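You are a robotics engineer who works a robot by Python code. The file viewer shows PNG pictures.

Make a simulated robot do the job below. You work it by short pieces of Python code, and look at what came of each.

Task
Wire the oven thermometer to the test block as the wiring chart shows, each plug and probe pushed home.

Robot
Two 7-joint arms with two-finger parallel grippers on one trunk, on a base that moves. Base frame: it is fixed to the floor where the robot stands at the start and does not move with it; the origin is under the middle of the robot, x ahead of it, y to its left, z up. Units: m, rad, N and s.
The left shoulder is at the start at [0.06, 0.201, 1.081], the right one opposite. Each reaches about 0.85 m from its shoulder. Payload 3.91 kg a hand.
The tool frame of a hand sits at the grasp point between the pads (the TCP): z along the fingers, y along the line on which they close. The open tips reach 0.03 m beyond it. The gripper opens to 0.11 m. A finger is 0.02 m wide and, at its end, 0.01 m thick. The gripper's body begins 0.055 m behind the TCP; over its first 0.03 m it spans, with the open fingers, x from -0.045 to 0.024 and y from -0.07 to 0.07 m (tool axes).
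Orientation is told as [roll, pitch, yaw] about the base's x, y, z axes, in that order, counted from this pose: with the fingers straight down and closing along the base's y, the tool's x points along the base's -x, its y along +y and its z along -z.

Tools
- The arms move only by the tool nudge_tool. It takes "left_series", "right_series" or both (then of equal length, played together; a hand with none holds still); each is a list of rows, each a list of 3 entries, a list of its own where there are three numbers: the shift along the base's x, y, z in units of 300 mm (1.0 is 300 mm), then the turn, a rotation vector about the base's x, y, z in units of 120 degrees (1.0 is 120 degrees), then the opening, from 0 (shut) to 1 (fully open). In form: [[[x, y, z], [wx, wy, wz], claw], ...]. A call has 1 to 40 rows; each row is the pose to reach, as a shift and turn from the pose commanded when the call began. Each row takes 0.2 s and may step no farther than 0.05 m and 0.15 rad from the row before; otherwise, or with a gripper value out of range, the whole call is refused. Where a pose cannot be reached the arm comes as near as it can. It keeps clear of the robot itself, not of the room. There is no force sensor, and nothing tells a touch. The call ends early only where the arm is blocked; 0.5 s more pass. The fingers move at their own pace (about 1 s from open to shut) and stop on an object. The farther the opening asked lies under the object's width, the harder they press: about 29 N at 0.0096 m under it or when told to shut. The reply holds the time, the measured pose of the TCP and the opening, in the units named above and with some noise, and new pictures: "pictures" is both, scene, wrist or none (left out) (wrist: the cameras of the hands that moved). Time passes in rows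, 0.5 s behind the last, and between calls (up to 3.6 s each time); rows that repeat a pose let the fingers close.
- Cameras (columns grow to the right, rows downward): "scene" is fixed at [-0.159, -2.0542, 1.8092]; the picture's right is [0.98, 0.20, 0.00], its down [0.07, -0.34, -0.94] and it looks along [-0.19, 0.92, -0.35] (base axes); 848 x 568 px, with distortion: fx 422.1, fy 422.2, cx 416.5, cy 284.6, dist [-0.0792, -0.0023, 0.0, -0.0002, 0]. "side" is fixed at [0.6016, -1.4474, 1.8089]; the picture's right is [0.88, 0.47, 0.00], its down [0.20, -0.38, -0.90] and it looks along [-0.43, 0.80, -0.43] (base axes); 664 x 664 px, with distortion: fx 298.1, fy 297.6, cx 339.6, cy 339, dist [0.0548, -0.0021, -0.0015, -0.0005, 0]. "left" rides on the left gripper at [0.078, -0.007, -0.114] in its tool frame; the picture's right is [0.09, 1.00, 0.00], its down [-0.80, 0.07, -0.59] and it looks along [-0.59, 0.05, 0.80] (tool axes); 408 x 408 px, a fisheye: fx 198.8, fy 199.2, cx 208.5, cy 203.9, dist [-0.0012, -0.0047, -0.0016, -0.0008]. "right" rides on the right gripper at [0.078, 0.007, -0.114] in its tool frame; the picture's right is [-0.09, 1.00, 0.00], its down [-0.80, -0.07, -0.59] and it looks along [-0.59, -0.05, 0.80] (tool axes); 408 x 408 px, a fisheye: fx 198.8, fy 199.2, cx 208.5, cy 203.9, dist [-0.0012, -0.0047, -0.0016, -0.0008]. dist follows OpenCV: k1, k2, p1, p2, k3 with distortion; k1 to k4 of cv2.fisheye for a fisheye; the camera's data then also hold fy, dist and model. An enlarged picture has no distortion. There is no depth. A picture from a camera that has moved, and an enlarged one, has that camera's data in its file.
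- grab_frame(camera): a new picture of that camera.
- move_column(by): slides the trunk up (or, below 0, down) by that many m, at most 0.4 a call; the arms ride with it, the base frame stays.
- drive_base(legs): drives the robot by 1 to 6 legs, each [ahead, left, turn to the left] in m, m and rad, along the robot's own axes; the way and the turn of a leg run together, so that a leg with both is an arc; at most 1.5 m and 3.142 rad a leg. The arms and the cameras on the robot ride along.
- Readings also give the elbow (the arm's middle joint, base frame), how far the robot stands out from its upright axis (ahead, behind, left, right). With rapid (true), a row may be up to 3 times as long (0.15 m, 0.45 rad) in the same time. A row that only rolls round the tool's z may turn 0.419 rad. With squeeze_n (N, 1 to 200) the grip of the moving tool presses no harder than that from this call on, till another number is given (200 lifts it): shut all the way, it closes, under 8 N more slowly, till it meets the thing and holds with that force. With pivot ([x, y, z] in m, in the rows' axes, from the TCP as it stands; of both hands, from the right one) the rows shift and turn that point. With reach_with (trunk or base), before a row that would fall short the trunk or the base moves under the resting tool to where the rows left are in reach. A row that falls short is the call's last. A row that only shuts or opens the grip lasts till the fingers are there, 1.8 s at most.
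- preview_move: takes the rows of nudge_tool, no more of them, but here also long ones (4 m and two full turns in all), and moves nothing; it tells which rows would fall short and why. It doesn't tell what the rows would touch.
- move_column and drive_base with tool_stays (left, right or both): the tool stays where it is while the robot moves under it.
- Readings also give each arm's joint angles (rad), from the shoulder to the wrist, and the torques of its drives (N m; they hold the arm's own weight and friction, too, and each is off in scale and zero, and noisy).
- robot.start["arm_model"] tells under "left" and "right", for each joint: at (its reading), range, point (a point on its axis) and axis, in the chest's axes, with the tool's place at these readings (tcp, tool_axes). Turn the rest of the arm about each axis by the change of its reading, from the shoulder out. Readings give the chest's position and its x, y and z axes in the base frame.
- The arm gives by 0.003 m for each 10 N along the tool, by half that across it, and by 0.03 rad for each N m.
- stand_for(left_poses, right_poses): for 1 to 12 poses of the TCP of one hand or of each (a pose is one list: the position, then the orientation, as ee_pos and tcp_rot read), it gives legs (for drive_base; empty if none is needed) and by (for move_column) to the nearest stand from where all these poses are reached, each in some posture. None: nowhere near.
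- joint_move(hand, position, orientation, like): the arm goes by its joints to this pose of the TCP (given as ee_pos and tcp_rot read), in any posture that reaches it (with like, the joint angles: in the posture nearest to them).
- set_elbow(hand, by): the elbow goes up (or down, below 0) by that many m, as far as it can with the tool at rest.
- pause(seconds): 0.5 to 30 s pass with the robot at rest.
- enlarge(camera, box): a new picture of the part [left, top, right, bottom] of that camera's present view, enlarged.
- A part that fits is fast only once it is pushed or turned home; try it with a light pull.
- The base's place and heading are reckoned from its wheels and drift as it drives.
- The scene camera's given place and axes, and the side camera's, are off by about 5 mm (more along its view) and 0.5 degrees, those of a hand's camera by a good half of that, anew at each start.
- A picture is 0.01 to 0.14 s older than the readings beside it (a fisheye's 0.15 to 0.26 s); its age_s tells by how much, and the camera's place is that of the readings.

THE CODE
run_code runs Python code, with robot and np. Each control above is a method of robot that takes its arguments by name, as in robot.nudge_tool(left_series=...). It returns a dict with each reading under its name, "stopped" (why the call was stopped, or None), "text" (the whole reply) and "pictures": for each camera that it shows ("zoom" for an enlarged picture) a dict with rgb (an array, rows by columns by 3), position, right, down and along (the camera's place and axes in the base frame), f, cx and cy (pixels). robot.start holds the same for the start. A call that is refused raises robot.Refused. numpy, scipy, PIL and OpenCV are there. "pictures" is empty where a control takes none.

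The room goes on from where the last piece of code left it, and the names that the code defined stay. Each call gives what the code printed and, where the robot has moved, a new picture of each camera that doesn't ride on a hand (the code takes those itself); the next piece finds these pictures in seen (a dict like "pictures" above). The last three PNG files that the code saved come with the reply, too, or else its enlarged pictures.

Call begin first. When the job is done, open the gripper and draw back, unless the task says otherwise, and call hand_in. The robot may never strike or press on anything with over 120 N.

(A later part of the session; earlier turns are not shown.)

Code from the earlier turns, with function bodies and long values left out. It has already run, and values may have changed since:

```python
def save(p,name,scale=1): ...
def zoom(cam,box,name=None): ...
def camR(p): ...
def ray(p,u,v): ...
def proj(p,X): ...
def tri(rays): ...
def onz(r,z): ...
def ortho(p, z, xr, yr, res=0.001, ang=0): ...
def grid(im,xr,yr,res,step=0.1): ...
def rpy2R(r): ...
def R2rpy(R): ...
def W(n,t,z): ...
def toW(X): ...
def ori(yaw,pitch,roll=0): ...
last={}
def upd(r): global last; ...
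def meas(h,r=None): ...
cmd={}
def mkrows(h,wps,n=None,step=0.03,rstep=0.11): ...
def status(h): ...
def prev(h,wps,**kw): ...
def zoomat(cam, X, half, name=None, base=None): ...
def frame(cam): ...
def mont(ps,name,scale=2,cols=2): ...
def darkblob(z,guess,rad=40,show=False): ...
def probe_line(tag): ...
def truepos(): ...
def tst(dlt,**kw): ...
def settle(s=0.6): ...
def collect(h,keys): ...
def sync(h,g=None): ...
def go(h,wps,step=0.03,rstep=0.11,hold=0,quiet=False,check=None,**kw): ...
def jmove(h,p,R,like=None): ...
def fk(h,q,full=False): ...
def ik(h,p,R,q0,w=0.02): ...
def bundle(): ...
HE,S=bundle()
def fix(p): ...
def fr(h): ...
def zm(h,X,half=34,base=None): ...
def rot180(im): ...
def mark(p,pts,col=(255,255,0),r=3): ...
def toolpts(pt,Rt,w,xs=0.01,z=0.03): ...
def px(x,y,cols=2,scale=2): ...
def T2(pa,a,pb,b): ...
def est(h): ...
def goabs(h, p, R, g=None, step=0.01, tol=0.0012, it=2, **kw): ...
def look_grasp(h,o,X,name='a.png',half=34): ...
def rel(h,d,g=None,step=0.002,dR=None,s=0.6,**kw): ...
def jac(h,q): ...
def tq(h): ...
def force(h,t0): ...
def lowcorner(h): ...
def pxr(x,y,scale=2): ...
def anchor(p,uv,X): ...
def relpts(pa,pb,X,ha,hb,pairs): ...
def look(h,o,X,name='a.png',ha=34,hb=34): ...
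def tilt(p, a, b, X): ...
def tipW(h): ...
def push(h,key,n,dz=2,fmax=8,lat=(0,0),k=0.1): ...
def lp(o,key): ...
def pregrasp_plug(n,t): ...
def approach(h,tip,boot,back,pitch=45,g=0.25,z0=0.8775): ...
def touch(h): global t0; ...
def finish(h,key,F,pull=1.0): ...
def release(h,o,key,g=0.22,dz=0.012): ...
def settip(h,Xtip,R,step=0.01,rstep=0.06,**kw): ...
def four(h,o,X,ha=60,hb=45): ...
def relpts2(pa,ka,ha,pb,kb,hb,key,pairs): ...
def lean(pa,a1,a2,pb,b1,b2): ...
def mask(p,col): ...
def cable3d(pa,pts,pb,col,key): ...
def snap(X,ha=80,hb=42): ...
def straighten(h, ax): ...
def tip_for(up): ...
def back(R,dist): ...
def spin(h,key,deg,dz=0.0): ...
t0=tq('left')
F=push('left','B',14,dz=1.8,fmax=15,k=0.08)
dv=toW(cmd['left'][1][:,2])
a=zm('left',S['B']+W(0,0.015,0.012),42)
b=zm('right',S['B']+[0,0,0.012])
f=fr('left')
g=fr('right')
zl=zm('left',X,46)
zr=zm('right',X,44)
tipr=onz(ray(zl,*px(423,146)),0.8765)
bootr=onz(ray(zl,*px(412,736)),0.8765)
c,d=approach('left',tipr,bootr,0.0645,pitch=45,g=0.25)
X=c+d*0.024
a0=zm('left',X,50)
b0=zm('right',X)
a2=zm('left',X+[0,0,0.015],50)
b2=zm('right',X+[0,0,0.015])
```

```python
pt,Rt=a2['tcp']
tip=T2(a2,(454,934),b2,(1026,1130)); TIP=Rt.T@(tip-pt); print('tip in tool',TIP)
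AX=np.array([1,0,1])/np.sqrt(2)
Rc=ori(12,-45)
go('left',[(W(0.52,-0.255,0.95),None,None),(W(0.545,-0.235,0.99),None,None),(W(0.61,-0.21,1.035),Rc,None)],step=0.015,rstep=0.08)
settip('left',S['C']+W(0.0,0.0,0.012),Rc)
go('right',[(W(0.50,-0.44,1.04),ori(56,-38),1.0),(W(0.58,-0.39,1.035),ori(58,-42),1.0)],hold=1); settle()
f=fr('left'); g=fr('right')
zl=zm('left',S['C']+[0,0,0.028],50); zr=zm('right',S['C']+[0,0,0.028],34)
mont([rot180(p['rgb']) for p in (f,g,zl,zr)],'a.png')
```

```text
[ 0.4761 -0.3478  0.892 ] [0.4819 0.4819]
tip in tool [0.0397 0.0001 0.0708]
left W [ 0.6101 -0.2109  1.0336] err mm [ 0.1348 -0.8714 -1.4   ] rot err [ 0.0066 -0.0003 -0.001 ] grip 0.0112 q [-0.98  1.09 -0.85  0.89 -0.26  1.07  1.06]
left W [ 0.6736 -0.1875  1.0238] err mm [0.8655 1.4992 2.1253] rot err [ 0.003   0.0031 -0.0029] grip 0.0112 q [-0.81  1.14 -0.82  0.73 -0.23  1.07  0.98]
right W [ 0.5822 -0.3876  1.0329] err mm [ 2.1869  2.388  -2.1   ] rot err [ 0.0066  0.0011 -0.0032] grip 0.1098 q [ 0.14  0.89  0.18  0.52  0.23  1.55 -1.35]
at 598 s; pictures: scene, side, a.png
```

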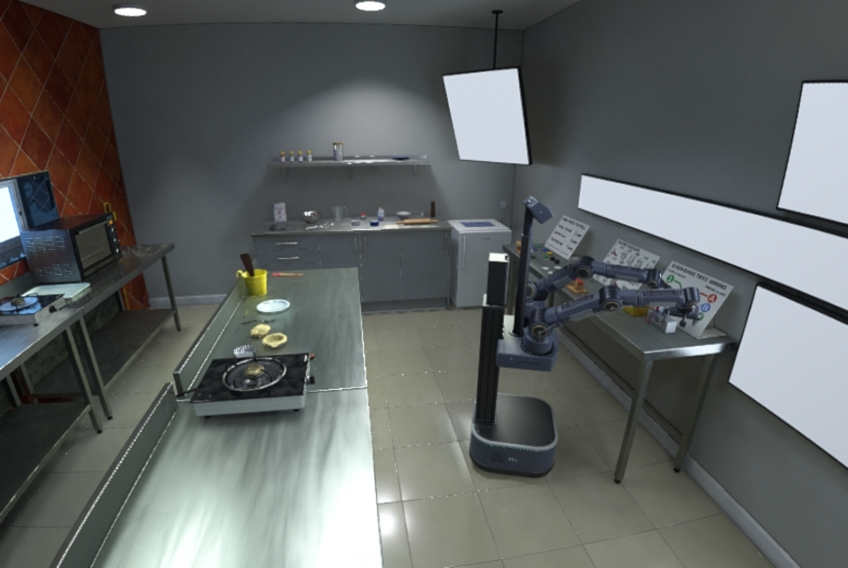

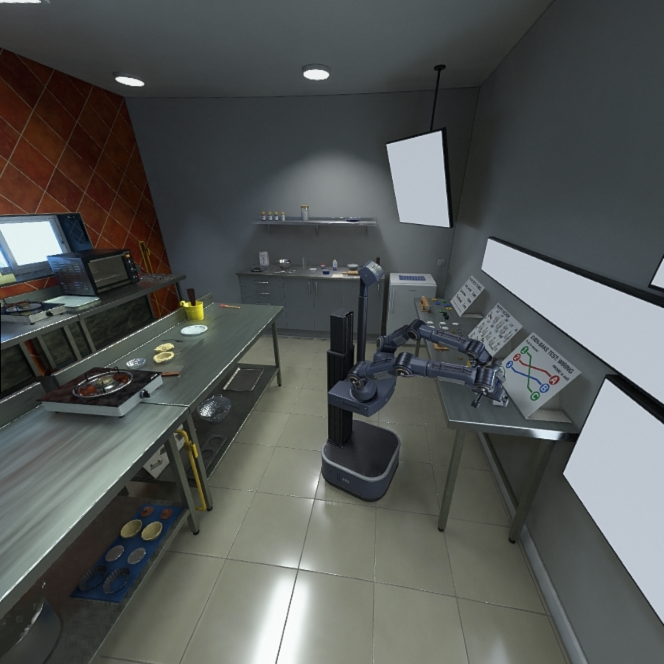

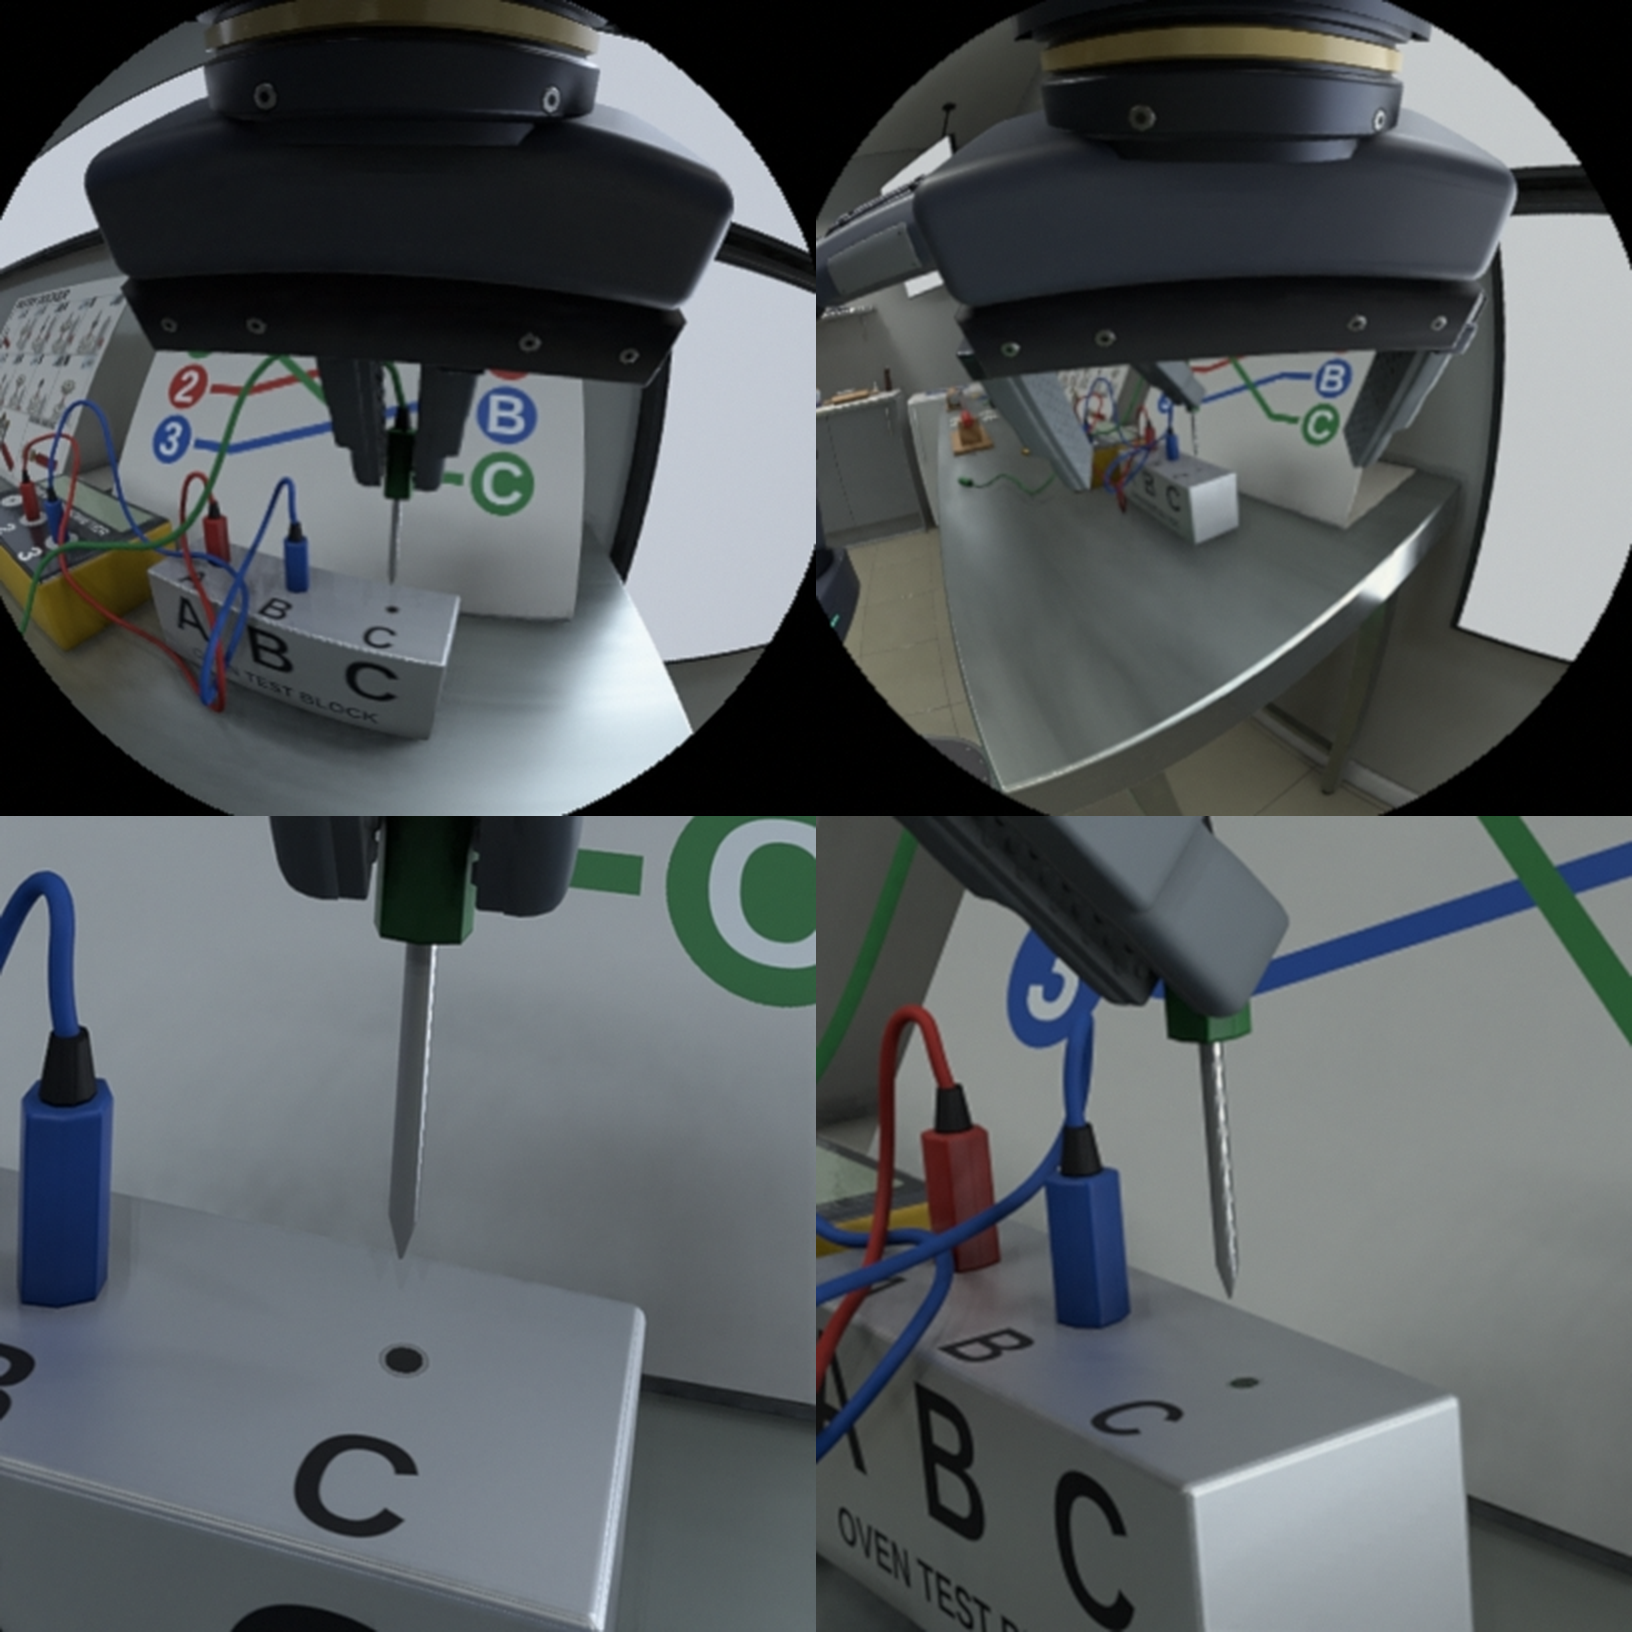

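```python
o,qa,qb=relpts2(zl,'C',(404,1360),zr,'C',(1244,1383),'C',[((401,1259),(1229,1298))])
ax=lean(zl,(401,1259),(421,946),zr,(1229,1298),(1211,1044))
rel('left',(-o[0][0],-o[0][1],-(o[0][2]-3)),step=0.001); t0=tq('left')
zl,zr=look('left','right',S['C']+[0,0,0.012])
```

```text
[-0.98  1.05 14.94] [0.05 0.05]
lean of top toward n,t (deg) [0.8803 0.3463]
at 602 s; pictures: scene, side, a.png
```

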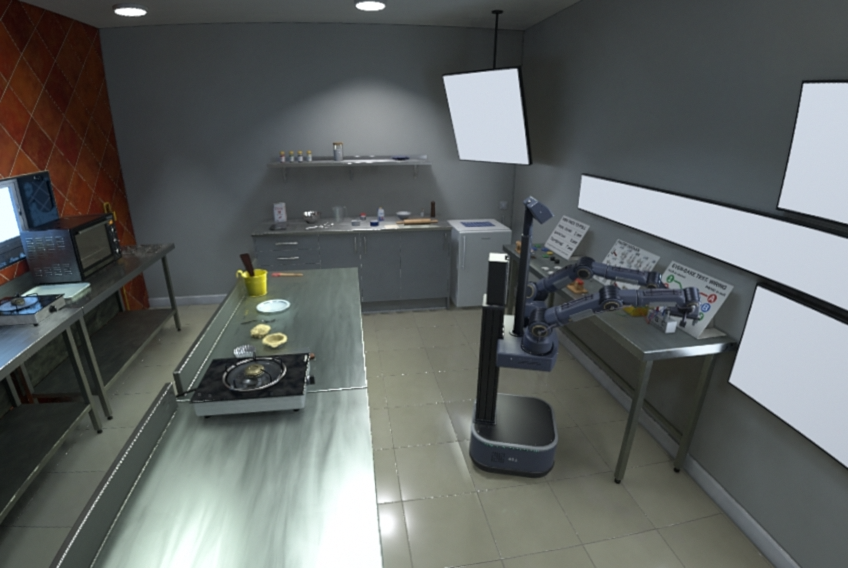

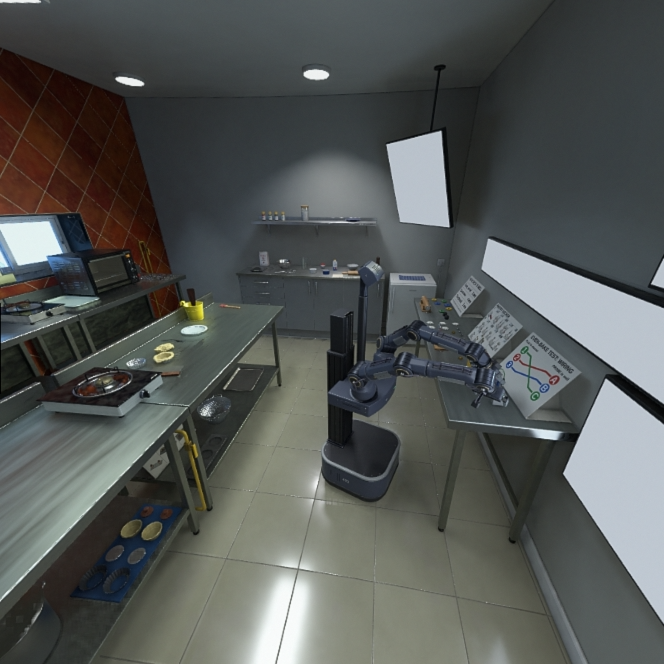

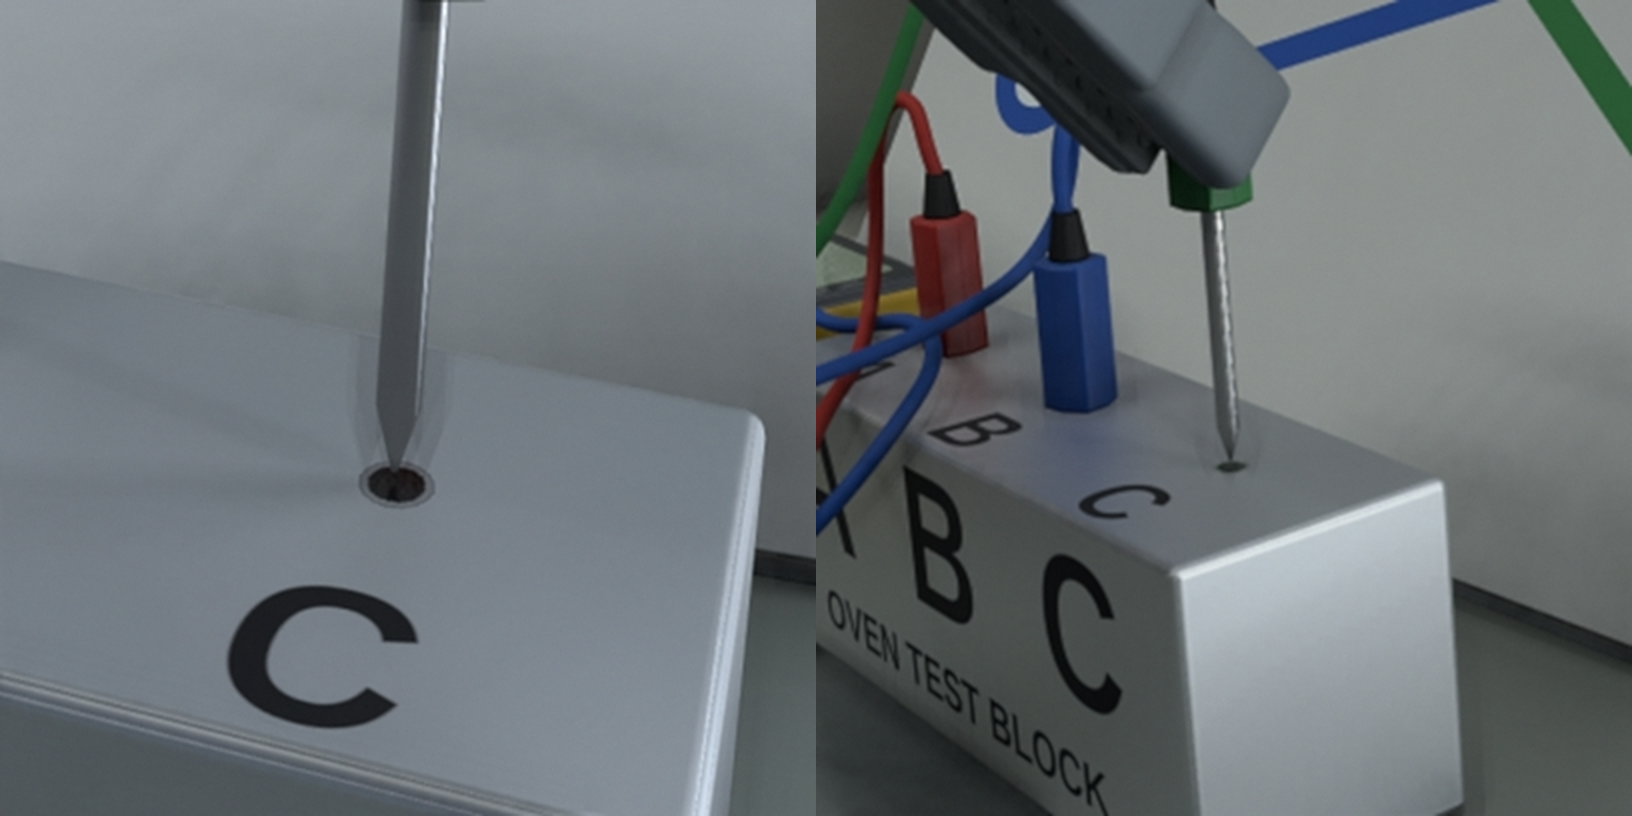

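```python
F=push('left','C',4,dz=2,fmax=4,lat=(-0.1,-0.2))
if abs(F[2])<3: F=push('left','C',11,dz=3,fmax=10,k=0.08)
a1=zm('left',S['C']+[0,0,0.012],40); b1=zm('right',S['C']+[0,0,0.012])
if abs(F[2])<9: F=push('left','C',14,dz=1.8,fmax=14,k=0.08)
zl=zm('left',S['C']+[0,0,0.012],36); zr=zm('right',S['C']+[0,0,0.012],34)
mont([rot180(p['rgb']) for p in (a1,b1,zl,zr)],'a.png')
```

```text
[ 2.4 -0.1 -1.1] F [ 0.1 -0.3  0.2] 0.0112
[ 1.9  0.3 -2.5] F [ 0.2  0.4 -1.4] 0.0112
[ 1.  -0.2 -4.2] F [1.3 0.4 0.2] 0.0112
[-0.  -0.9 -6. ] F [-0.7 -0.4 -0. ] 0.0112
[-0.2  0.7 -9.6] F [-0.2 -0.1  0. ] 0.0112
[  0.1   0.1 -12. ] F [ 0.1 -0.   0.1] 0.0112
[ -0.1  -0.3 -16.9] F [ 0.2 -1.  -0. ] 0.0112
[  0.6  -0.4 -18.1] F [-0.6 -1.1 -1.3] 0.0112
[  0.5   0.2 -21.9] F [-0.9 -0.3 -1.6] 0.0112
[  1.2   0.5 -24.6] F [-1.1 -0.4 -1.8] 0.0112
[  0.9  -0.3 -26.5] F [-1.  -0.7 -3.2] 0.0112
[  0.5   0.5 -26.6] F [-1.9  1.1 -5.6] 0.0112
[  0.5  -0.3 -30.2] F [-0.4 -0.2 -5. ] 0.0112
[  0.9   0.3 -33.6] F [-0.4  0.5 -4.8] 0.0112
[ -0.1  -0.5 -36.5] F [-0.2  0.6 -4.7] 0.0112
[  0.1   0.5 -38.4] F [-0.2  1.  -4.9] 0.0112
[  0.8   0.3 -41. ] F [-1.9  1.7 -4.8] 0.0112
[  0.1  -0.7 -43. ] F [-1.6  0.1 -5.2] 0.0112
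[  0.8   0.1 -45. ] F [ 0.  -0.8 -4.9] 0.0112
[  0.8  -0.3 -46.2] F [-0.1  0.9 -4.9] 0.0112
[  0.5   0.  -46.2] F [ 2.7 -1.7 -8.3] 0.0112
[  1.2  -1.  -46.5] F [ -1.8   1.2 -10.5] 0.0112
[  0.7  -0.5 -46.1] F [  1.2  -0.3 -13.6] 0.0112
[  1.2  -0.4 -46.4] F [ -2.5   1.2 -14.8] 0.0112
at 634 s; pictures: scene, side, a.png
```

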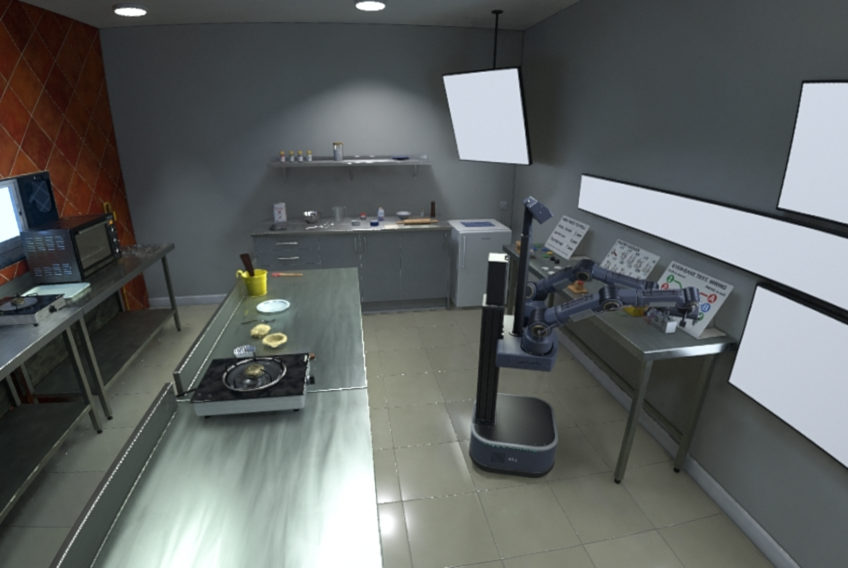

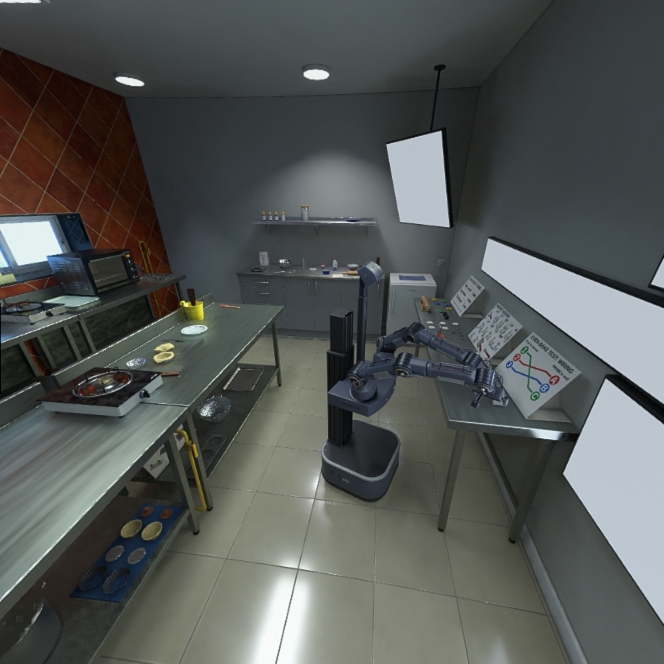

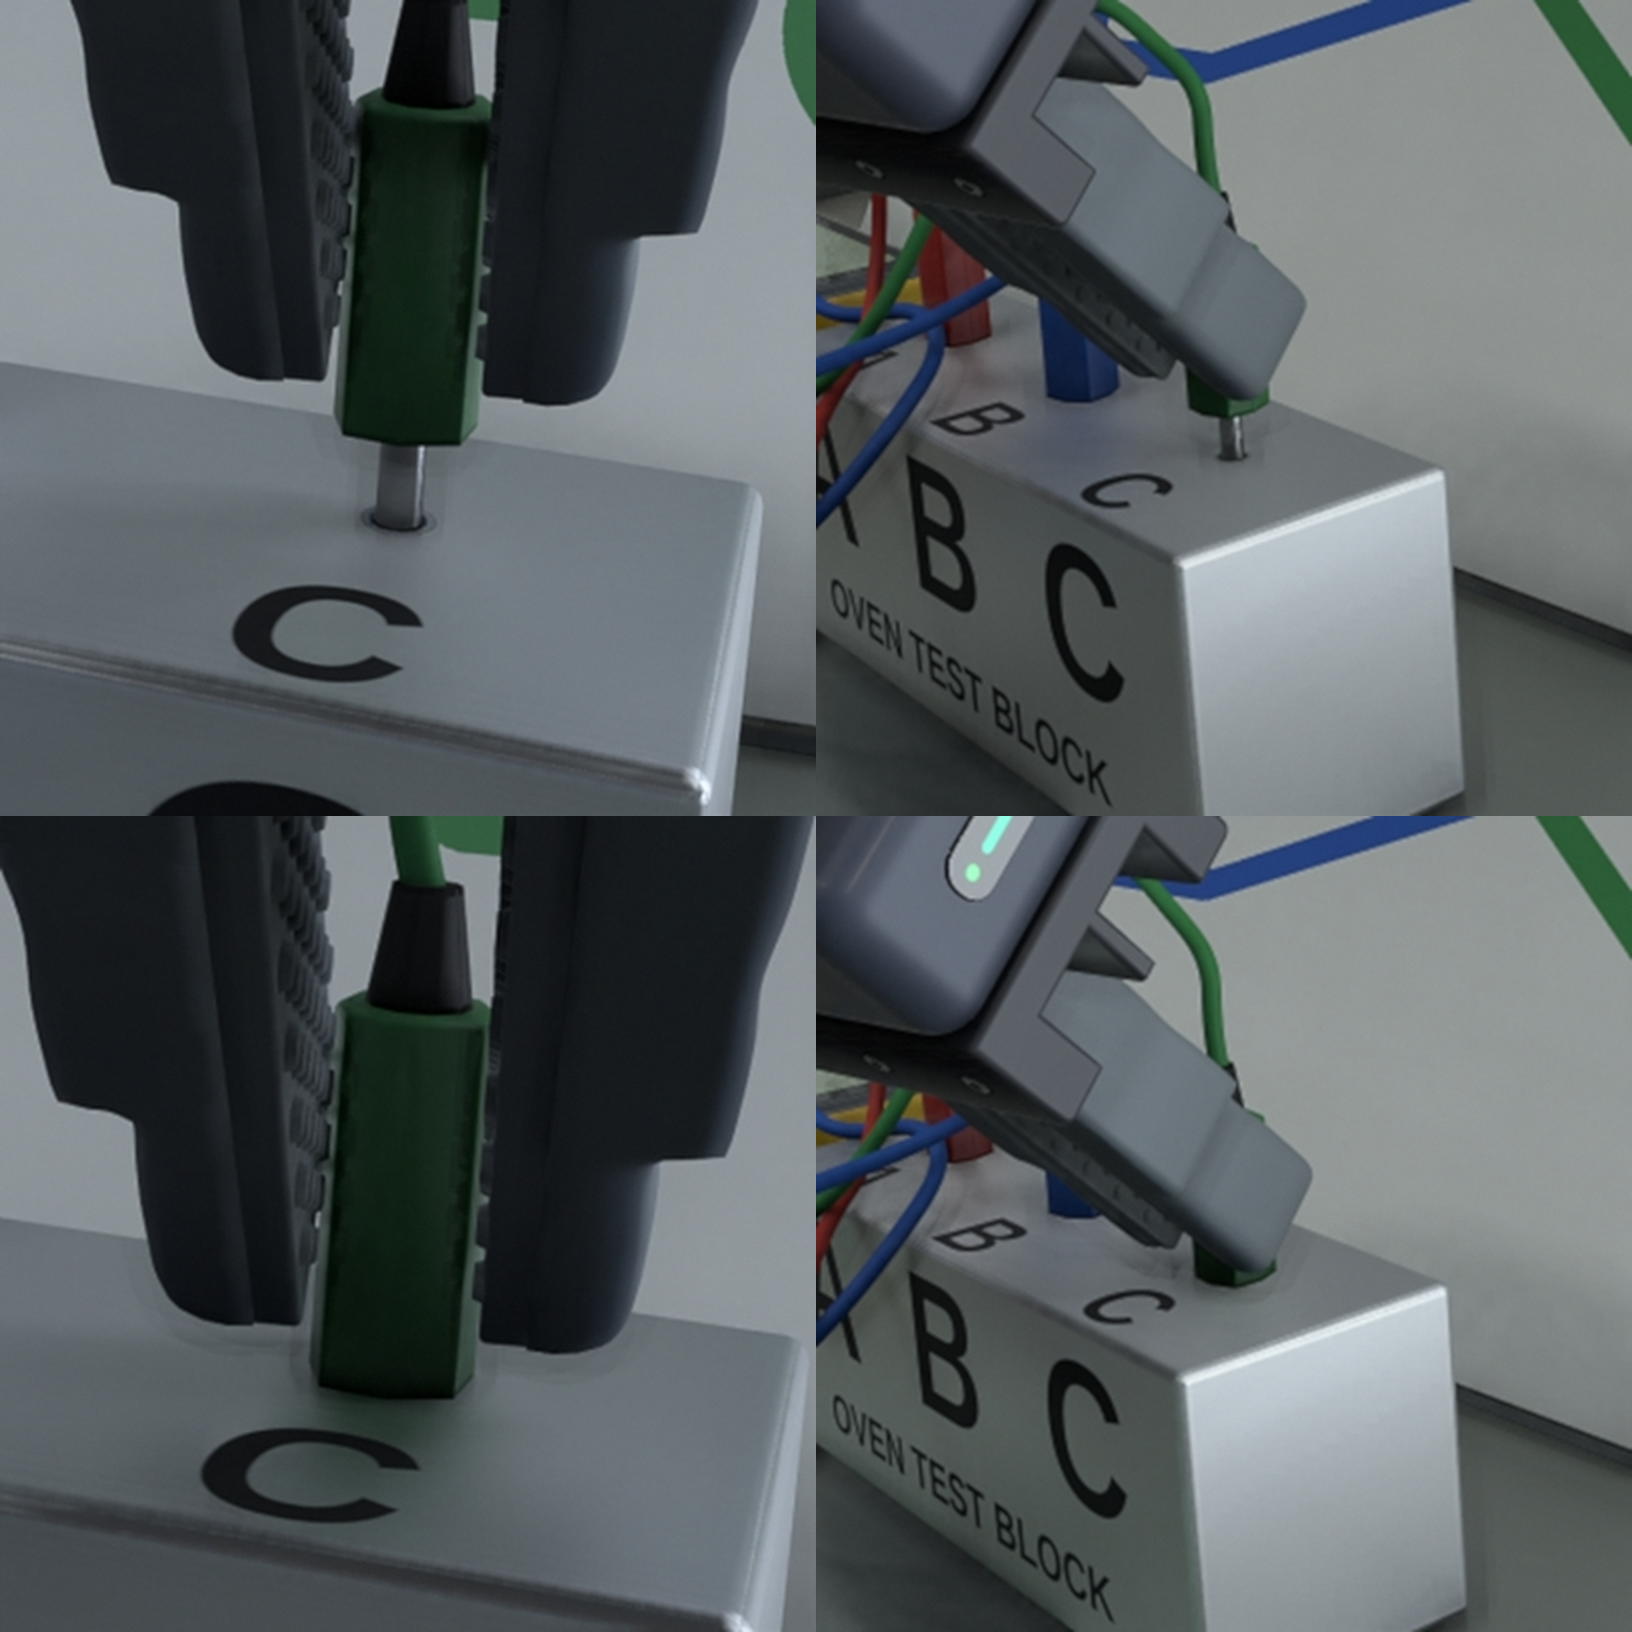

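```python
import inspect
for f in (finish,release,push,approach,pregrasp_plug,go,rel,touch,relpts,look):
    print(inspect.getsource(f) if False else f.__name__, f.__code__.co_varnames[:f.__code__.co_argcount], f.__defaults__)
finish('left','C',F,pull=0.8)
print(toW(cmd['left'][0]))
```

```text
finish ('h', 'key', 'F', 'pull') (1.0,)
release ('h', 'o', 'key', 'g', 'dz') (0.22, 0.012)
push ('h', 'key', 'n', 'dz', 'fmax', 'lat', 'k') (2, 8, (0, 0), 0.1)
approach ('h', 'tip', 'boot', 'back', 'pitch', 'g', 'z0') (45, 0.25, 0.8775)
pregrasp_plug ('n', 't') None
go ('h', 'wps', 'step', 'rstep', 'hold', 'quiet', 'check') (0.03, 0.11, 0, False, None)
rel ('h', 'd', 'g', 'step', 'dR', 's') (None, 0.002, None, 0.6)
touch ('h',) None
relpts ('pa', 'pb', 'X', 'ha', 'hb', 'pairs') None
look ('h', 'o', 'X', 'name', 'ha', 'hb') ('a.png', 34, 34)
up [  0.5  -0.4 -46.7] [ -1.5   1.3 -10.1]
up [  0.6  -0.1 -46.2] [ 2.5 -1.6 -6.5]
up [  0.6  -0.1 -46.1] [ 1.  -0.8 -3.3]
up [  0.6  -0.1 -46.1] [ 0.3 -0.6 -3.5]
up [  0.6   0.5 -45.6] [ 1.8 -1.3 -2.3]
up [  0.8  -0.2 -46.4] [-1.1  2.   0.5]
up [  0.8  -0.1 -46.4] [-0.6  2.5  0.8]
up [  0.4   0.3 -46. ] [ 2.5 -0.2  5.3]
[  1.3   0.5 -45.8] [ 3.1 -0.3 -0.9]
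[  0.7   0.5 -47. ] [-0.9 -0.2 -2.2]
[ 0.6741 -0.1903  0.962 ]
at 645 s; pictures: scene, side
```

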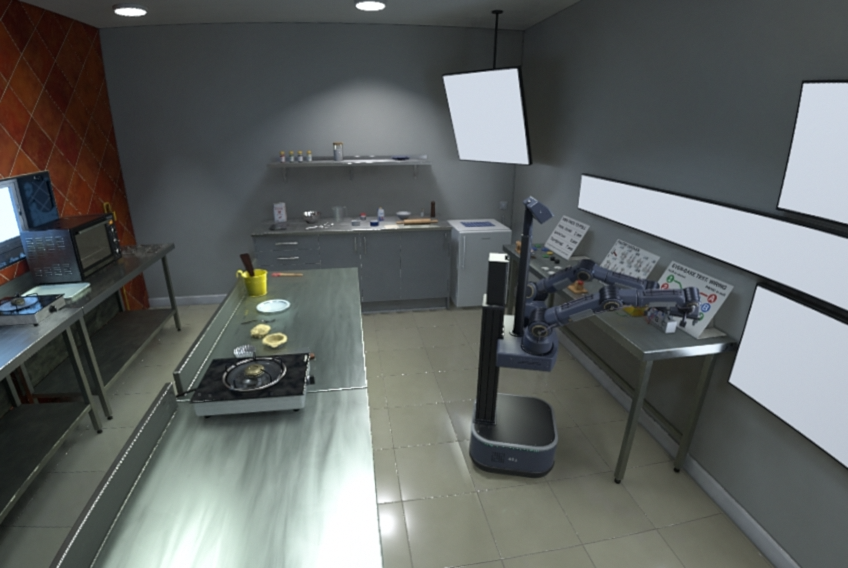

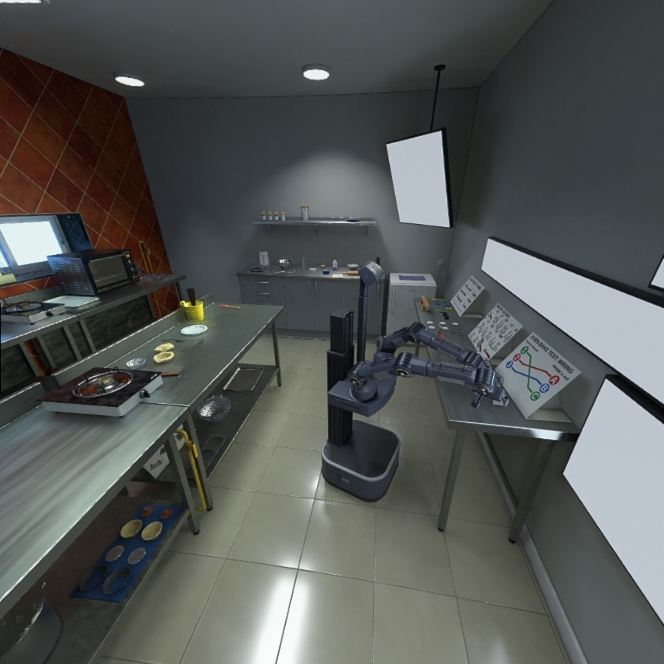

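```python
rel('left',(0,0,0),g=0.2,hold=2) if False else None
p,R,g=cmd['left']
go('left',[(p,R,0.2)],hold=2)
dv=toW(cmd['left'][1][:,2]); rel('left',tuple(-dv*35),step=0.005)
print(toW(cmd['left'][0]))
a=zm('left',S['C'],60); b=zm('right',S['C'],50)
mont([a,b],'a.png')
a=fr('left'); b=fr('right')
mont([a,b],'b.png')
```

```text
left W [ 0.6742 -0.1904  0.9626] err mm [ 0.1185 -0.1008  0.5607] rot err [ 0.0015 -0.0003 -0.001 ] grip 0.0222 q [-0.82  1.19 -0.82  0.86 -0.24  0.92  1.06]
[ 0.6499 -0.1955  0.9868]
at 649 s; pictures: scene, side, a.png, b.png
```

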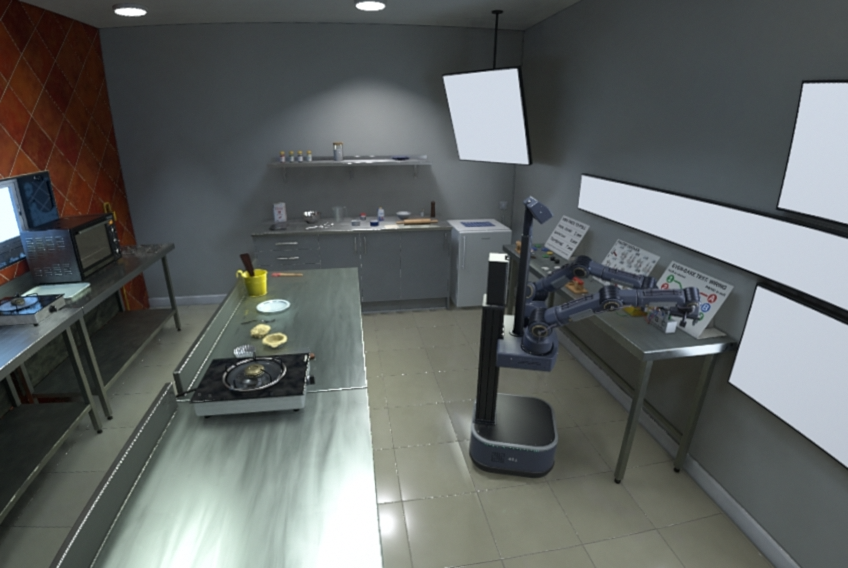

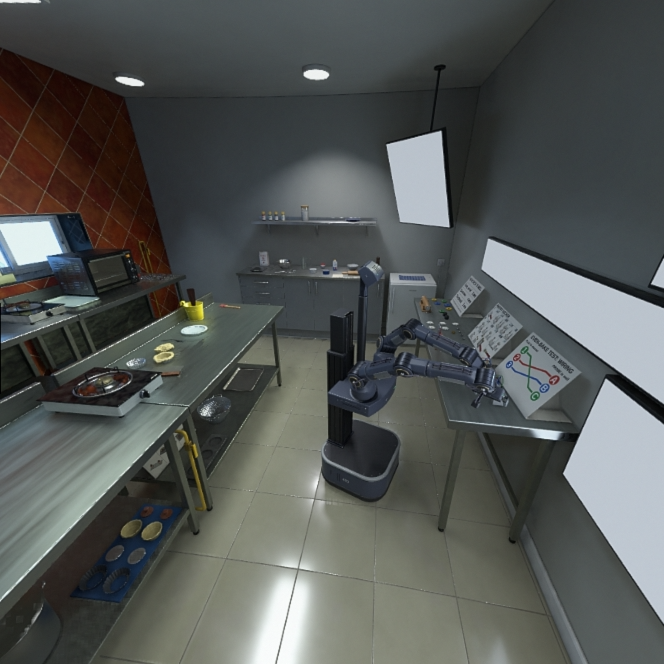

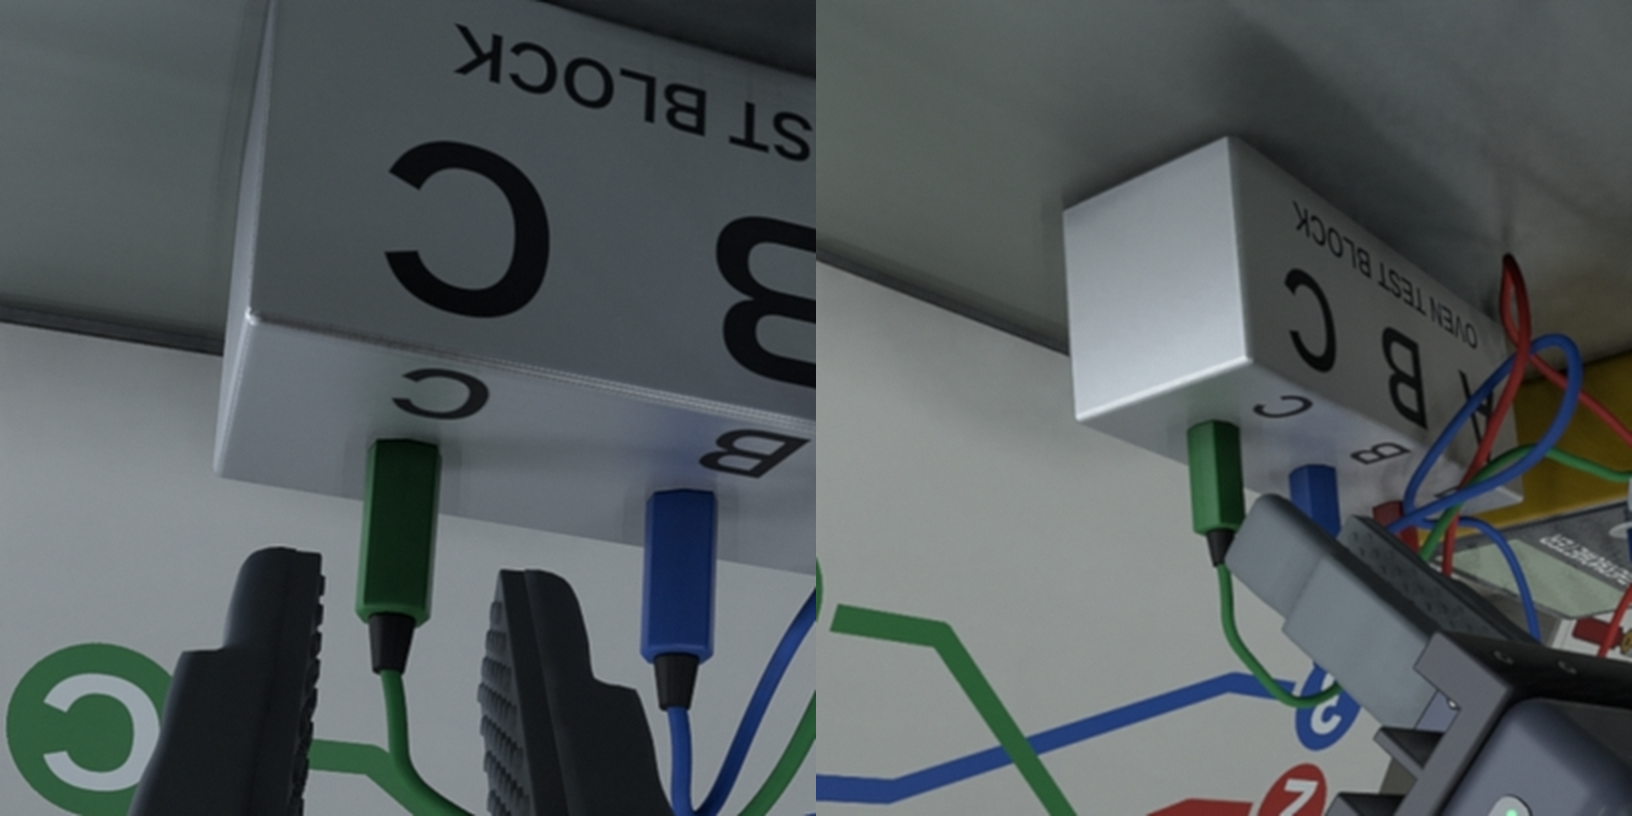

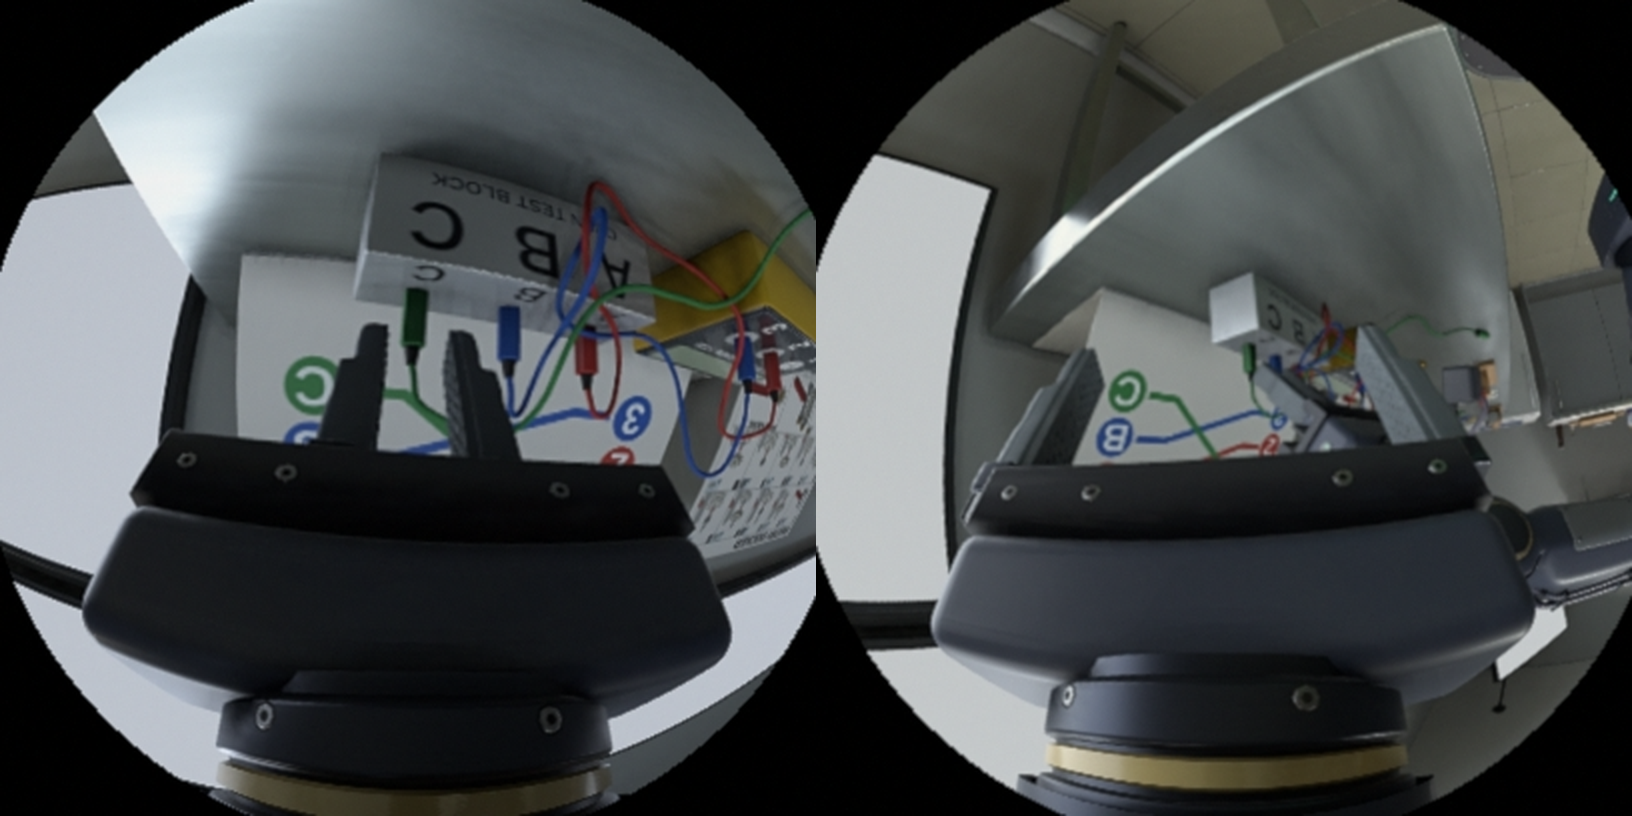

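```python
rel('left',(-25,-3,18),step=0.008)
rel('left',(-30,-2,45),step=0.01)
print(toW(cmd['left'][0]))
a=fr('left'); b=zm('right',W(0.62,-0.1,0.96),75)
mont([rot180(a),rot180(b)],'b.png')
```

```text
[ 0.5949 -0.2005  1.0498]
Traceback (most recent call last):
  File "code76", line 5, in <module>
    mont([rot180(a),rot180(b)],'b.png')
          ~~~~~~^^^
  File "code17", line 11, in rot180
    def rot180(im): return np.ascontiguousarray(im[::-1,::-1])
                                                ~~^^^^^^^^^^^
KeyError: (slice(None, None, -1), slice(None, None, -1))
at 653 s; pictures: scene, side, 1585_zoom.png
```

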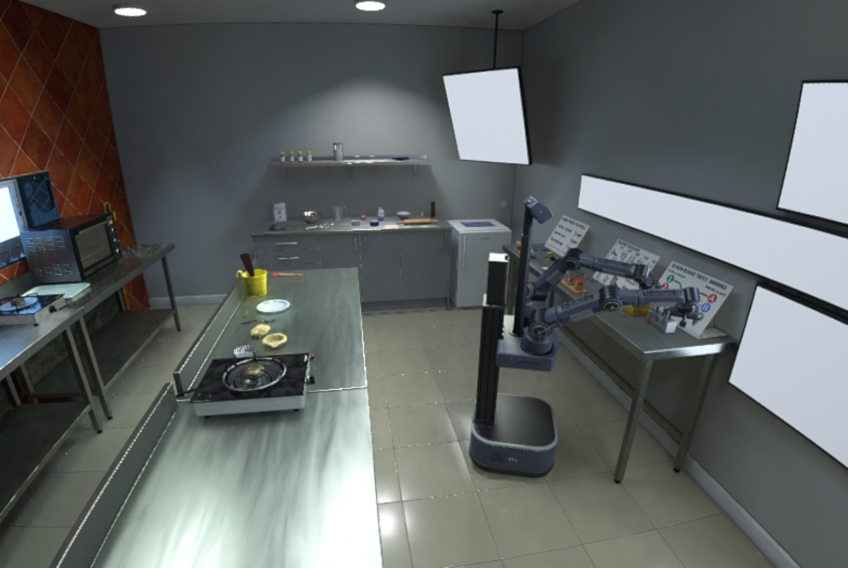

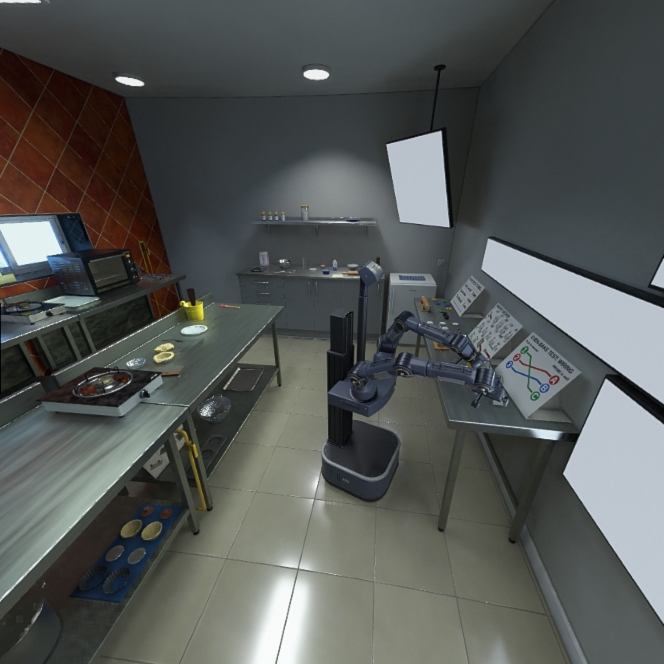

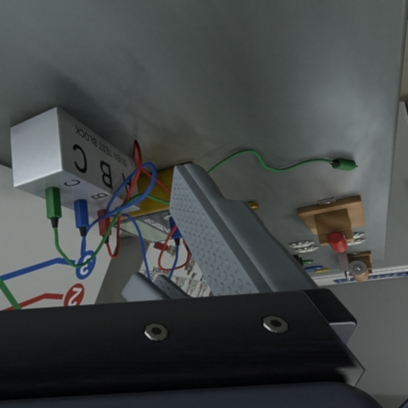

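```python
go('left',[(W(0.54,-0.17,1.11),ori(12,-30),1.0),(W(0.48,0.05,1.12),ori(10,-10),1.0)],step=0.03,rstep=0.1)
a=fr('left')
go('left',[(W(0.48,0.30,1.10),ori(-30,-20),1.0)],step=0.03,rstep=0.1)
b=fr('left')
mont([rot180(a['rgb']),rot180(b['rgb'])],'b.png')
```

```text
left W [0.4805 0.0526 1.1235] err mm [0.5243 2.5894 3.5   ] rot err [-0.0017 -0.0018  0.0031] grip 0.1101 q [-1.06  0.29 -0.87  1.35 -0.23  1.53  0.66]
left W [0.4801 0.3006 1.1007] err mm [0.0544 0.6375 0.7   ] rot err [ 0.0017 -0.0009  0.0023] grip 0.1101 q [-1.05 -0.35 -1.03  1.49 -0.55  1.47 -0.35]
at 659 s; pictures: scene, side, b.png
```

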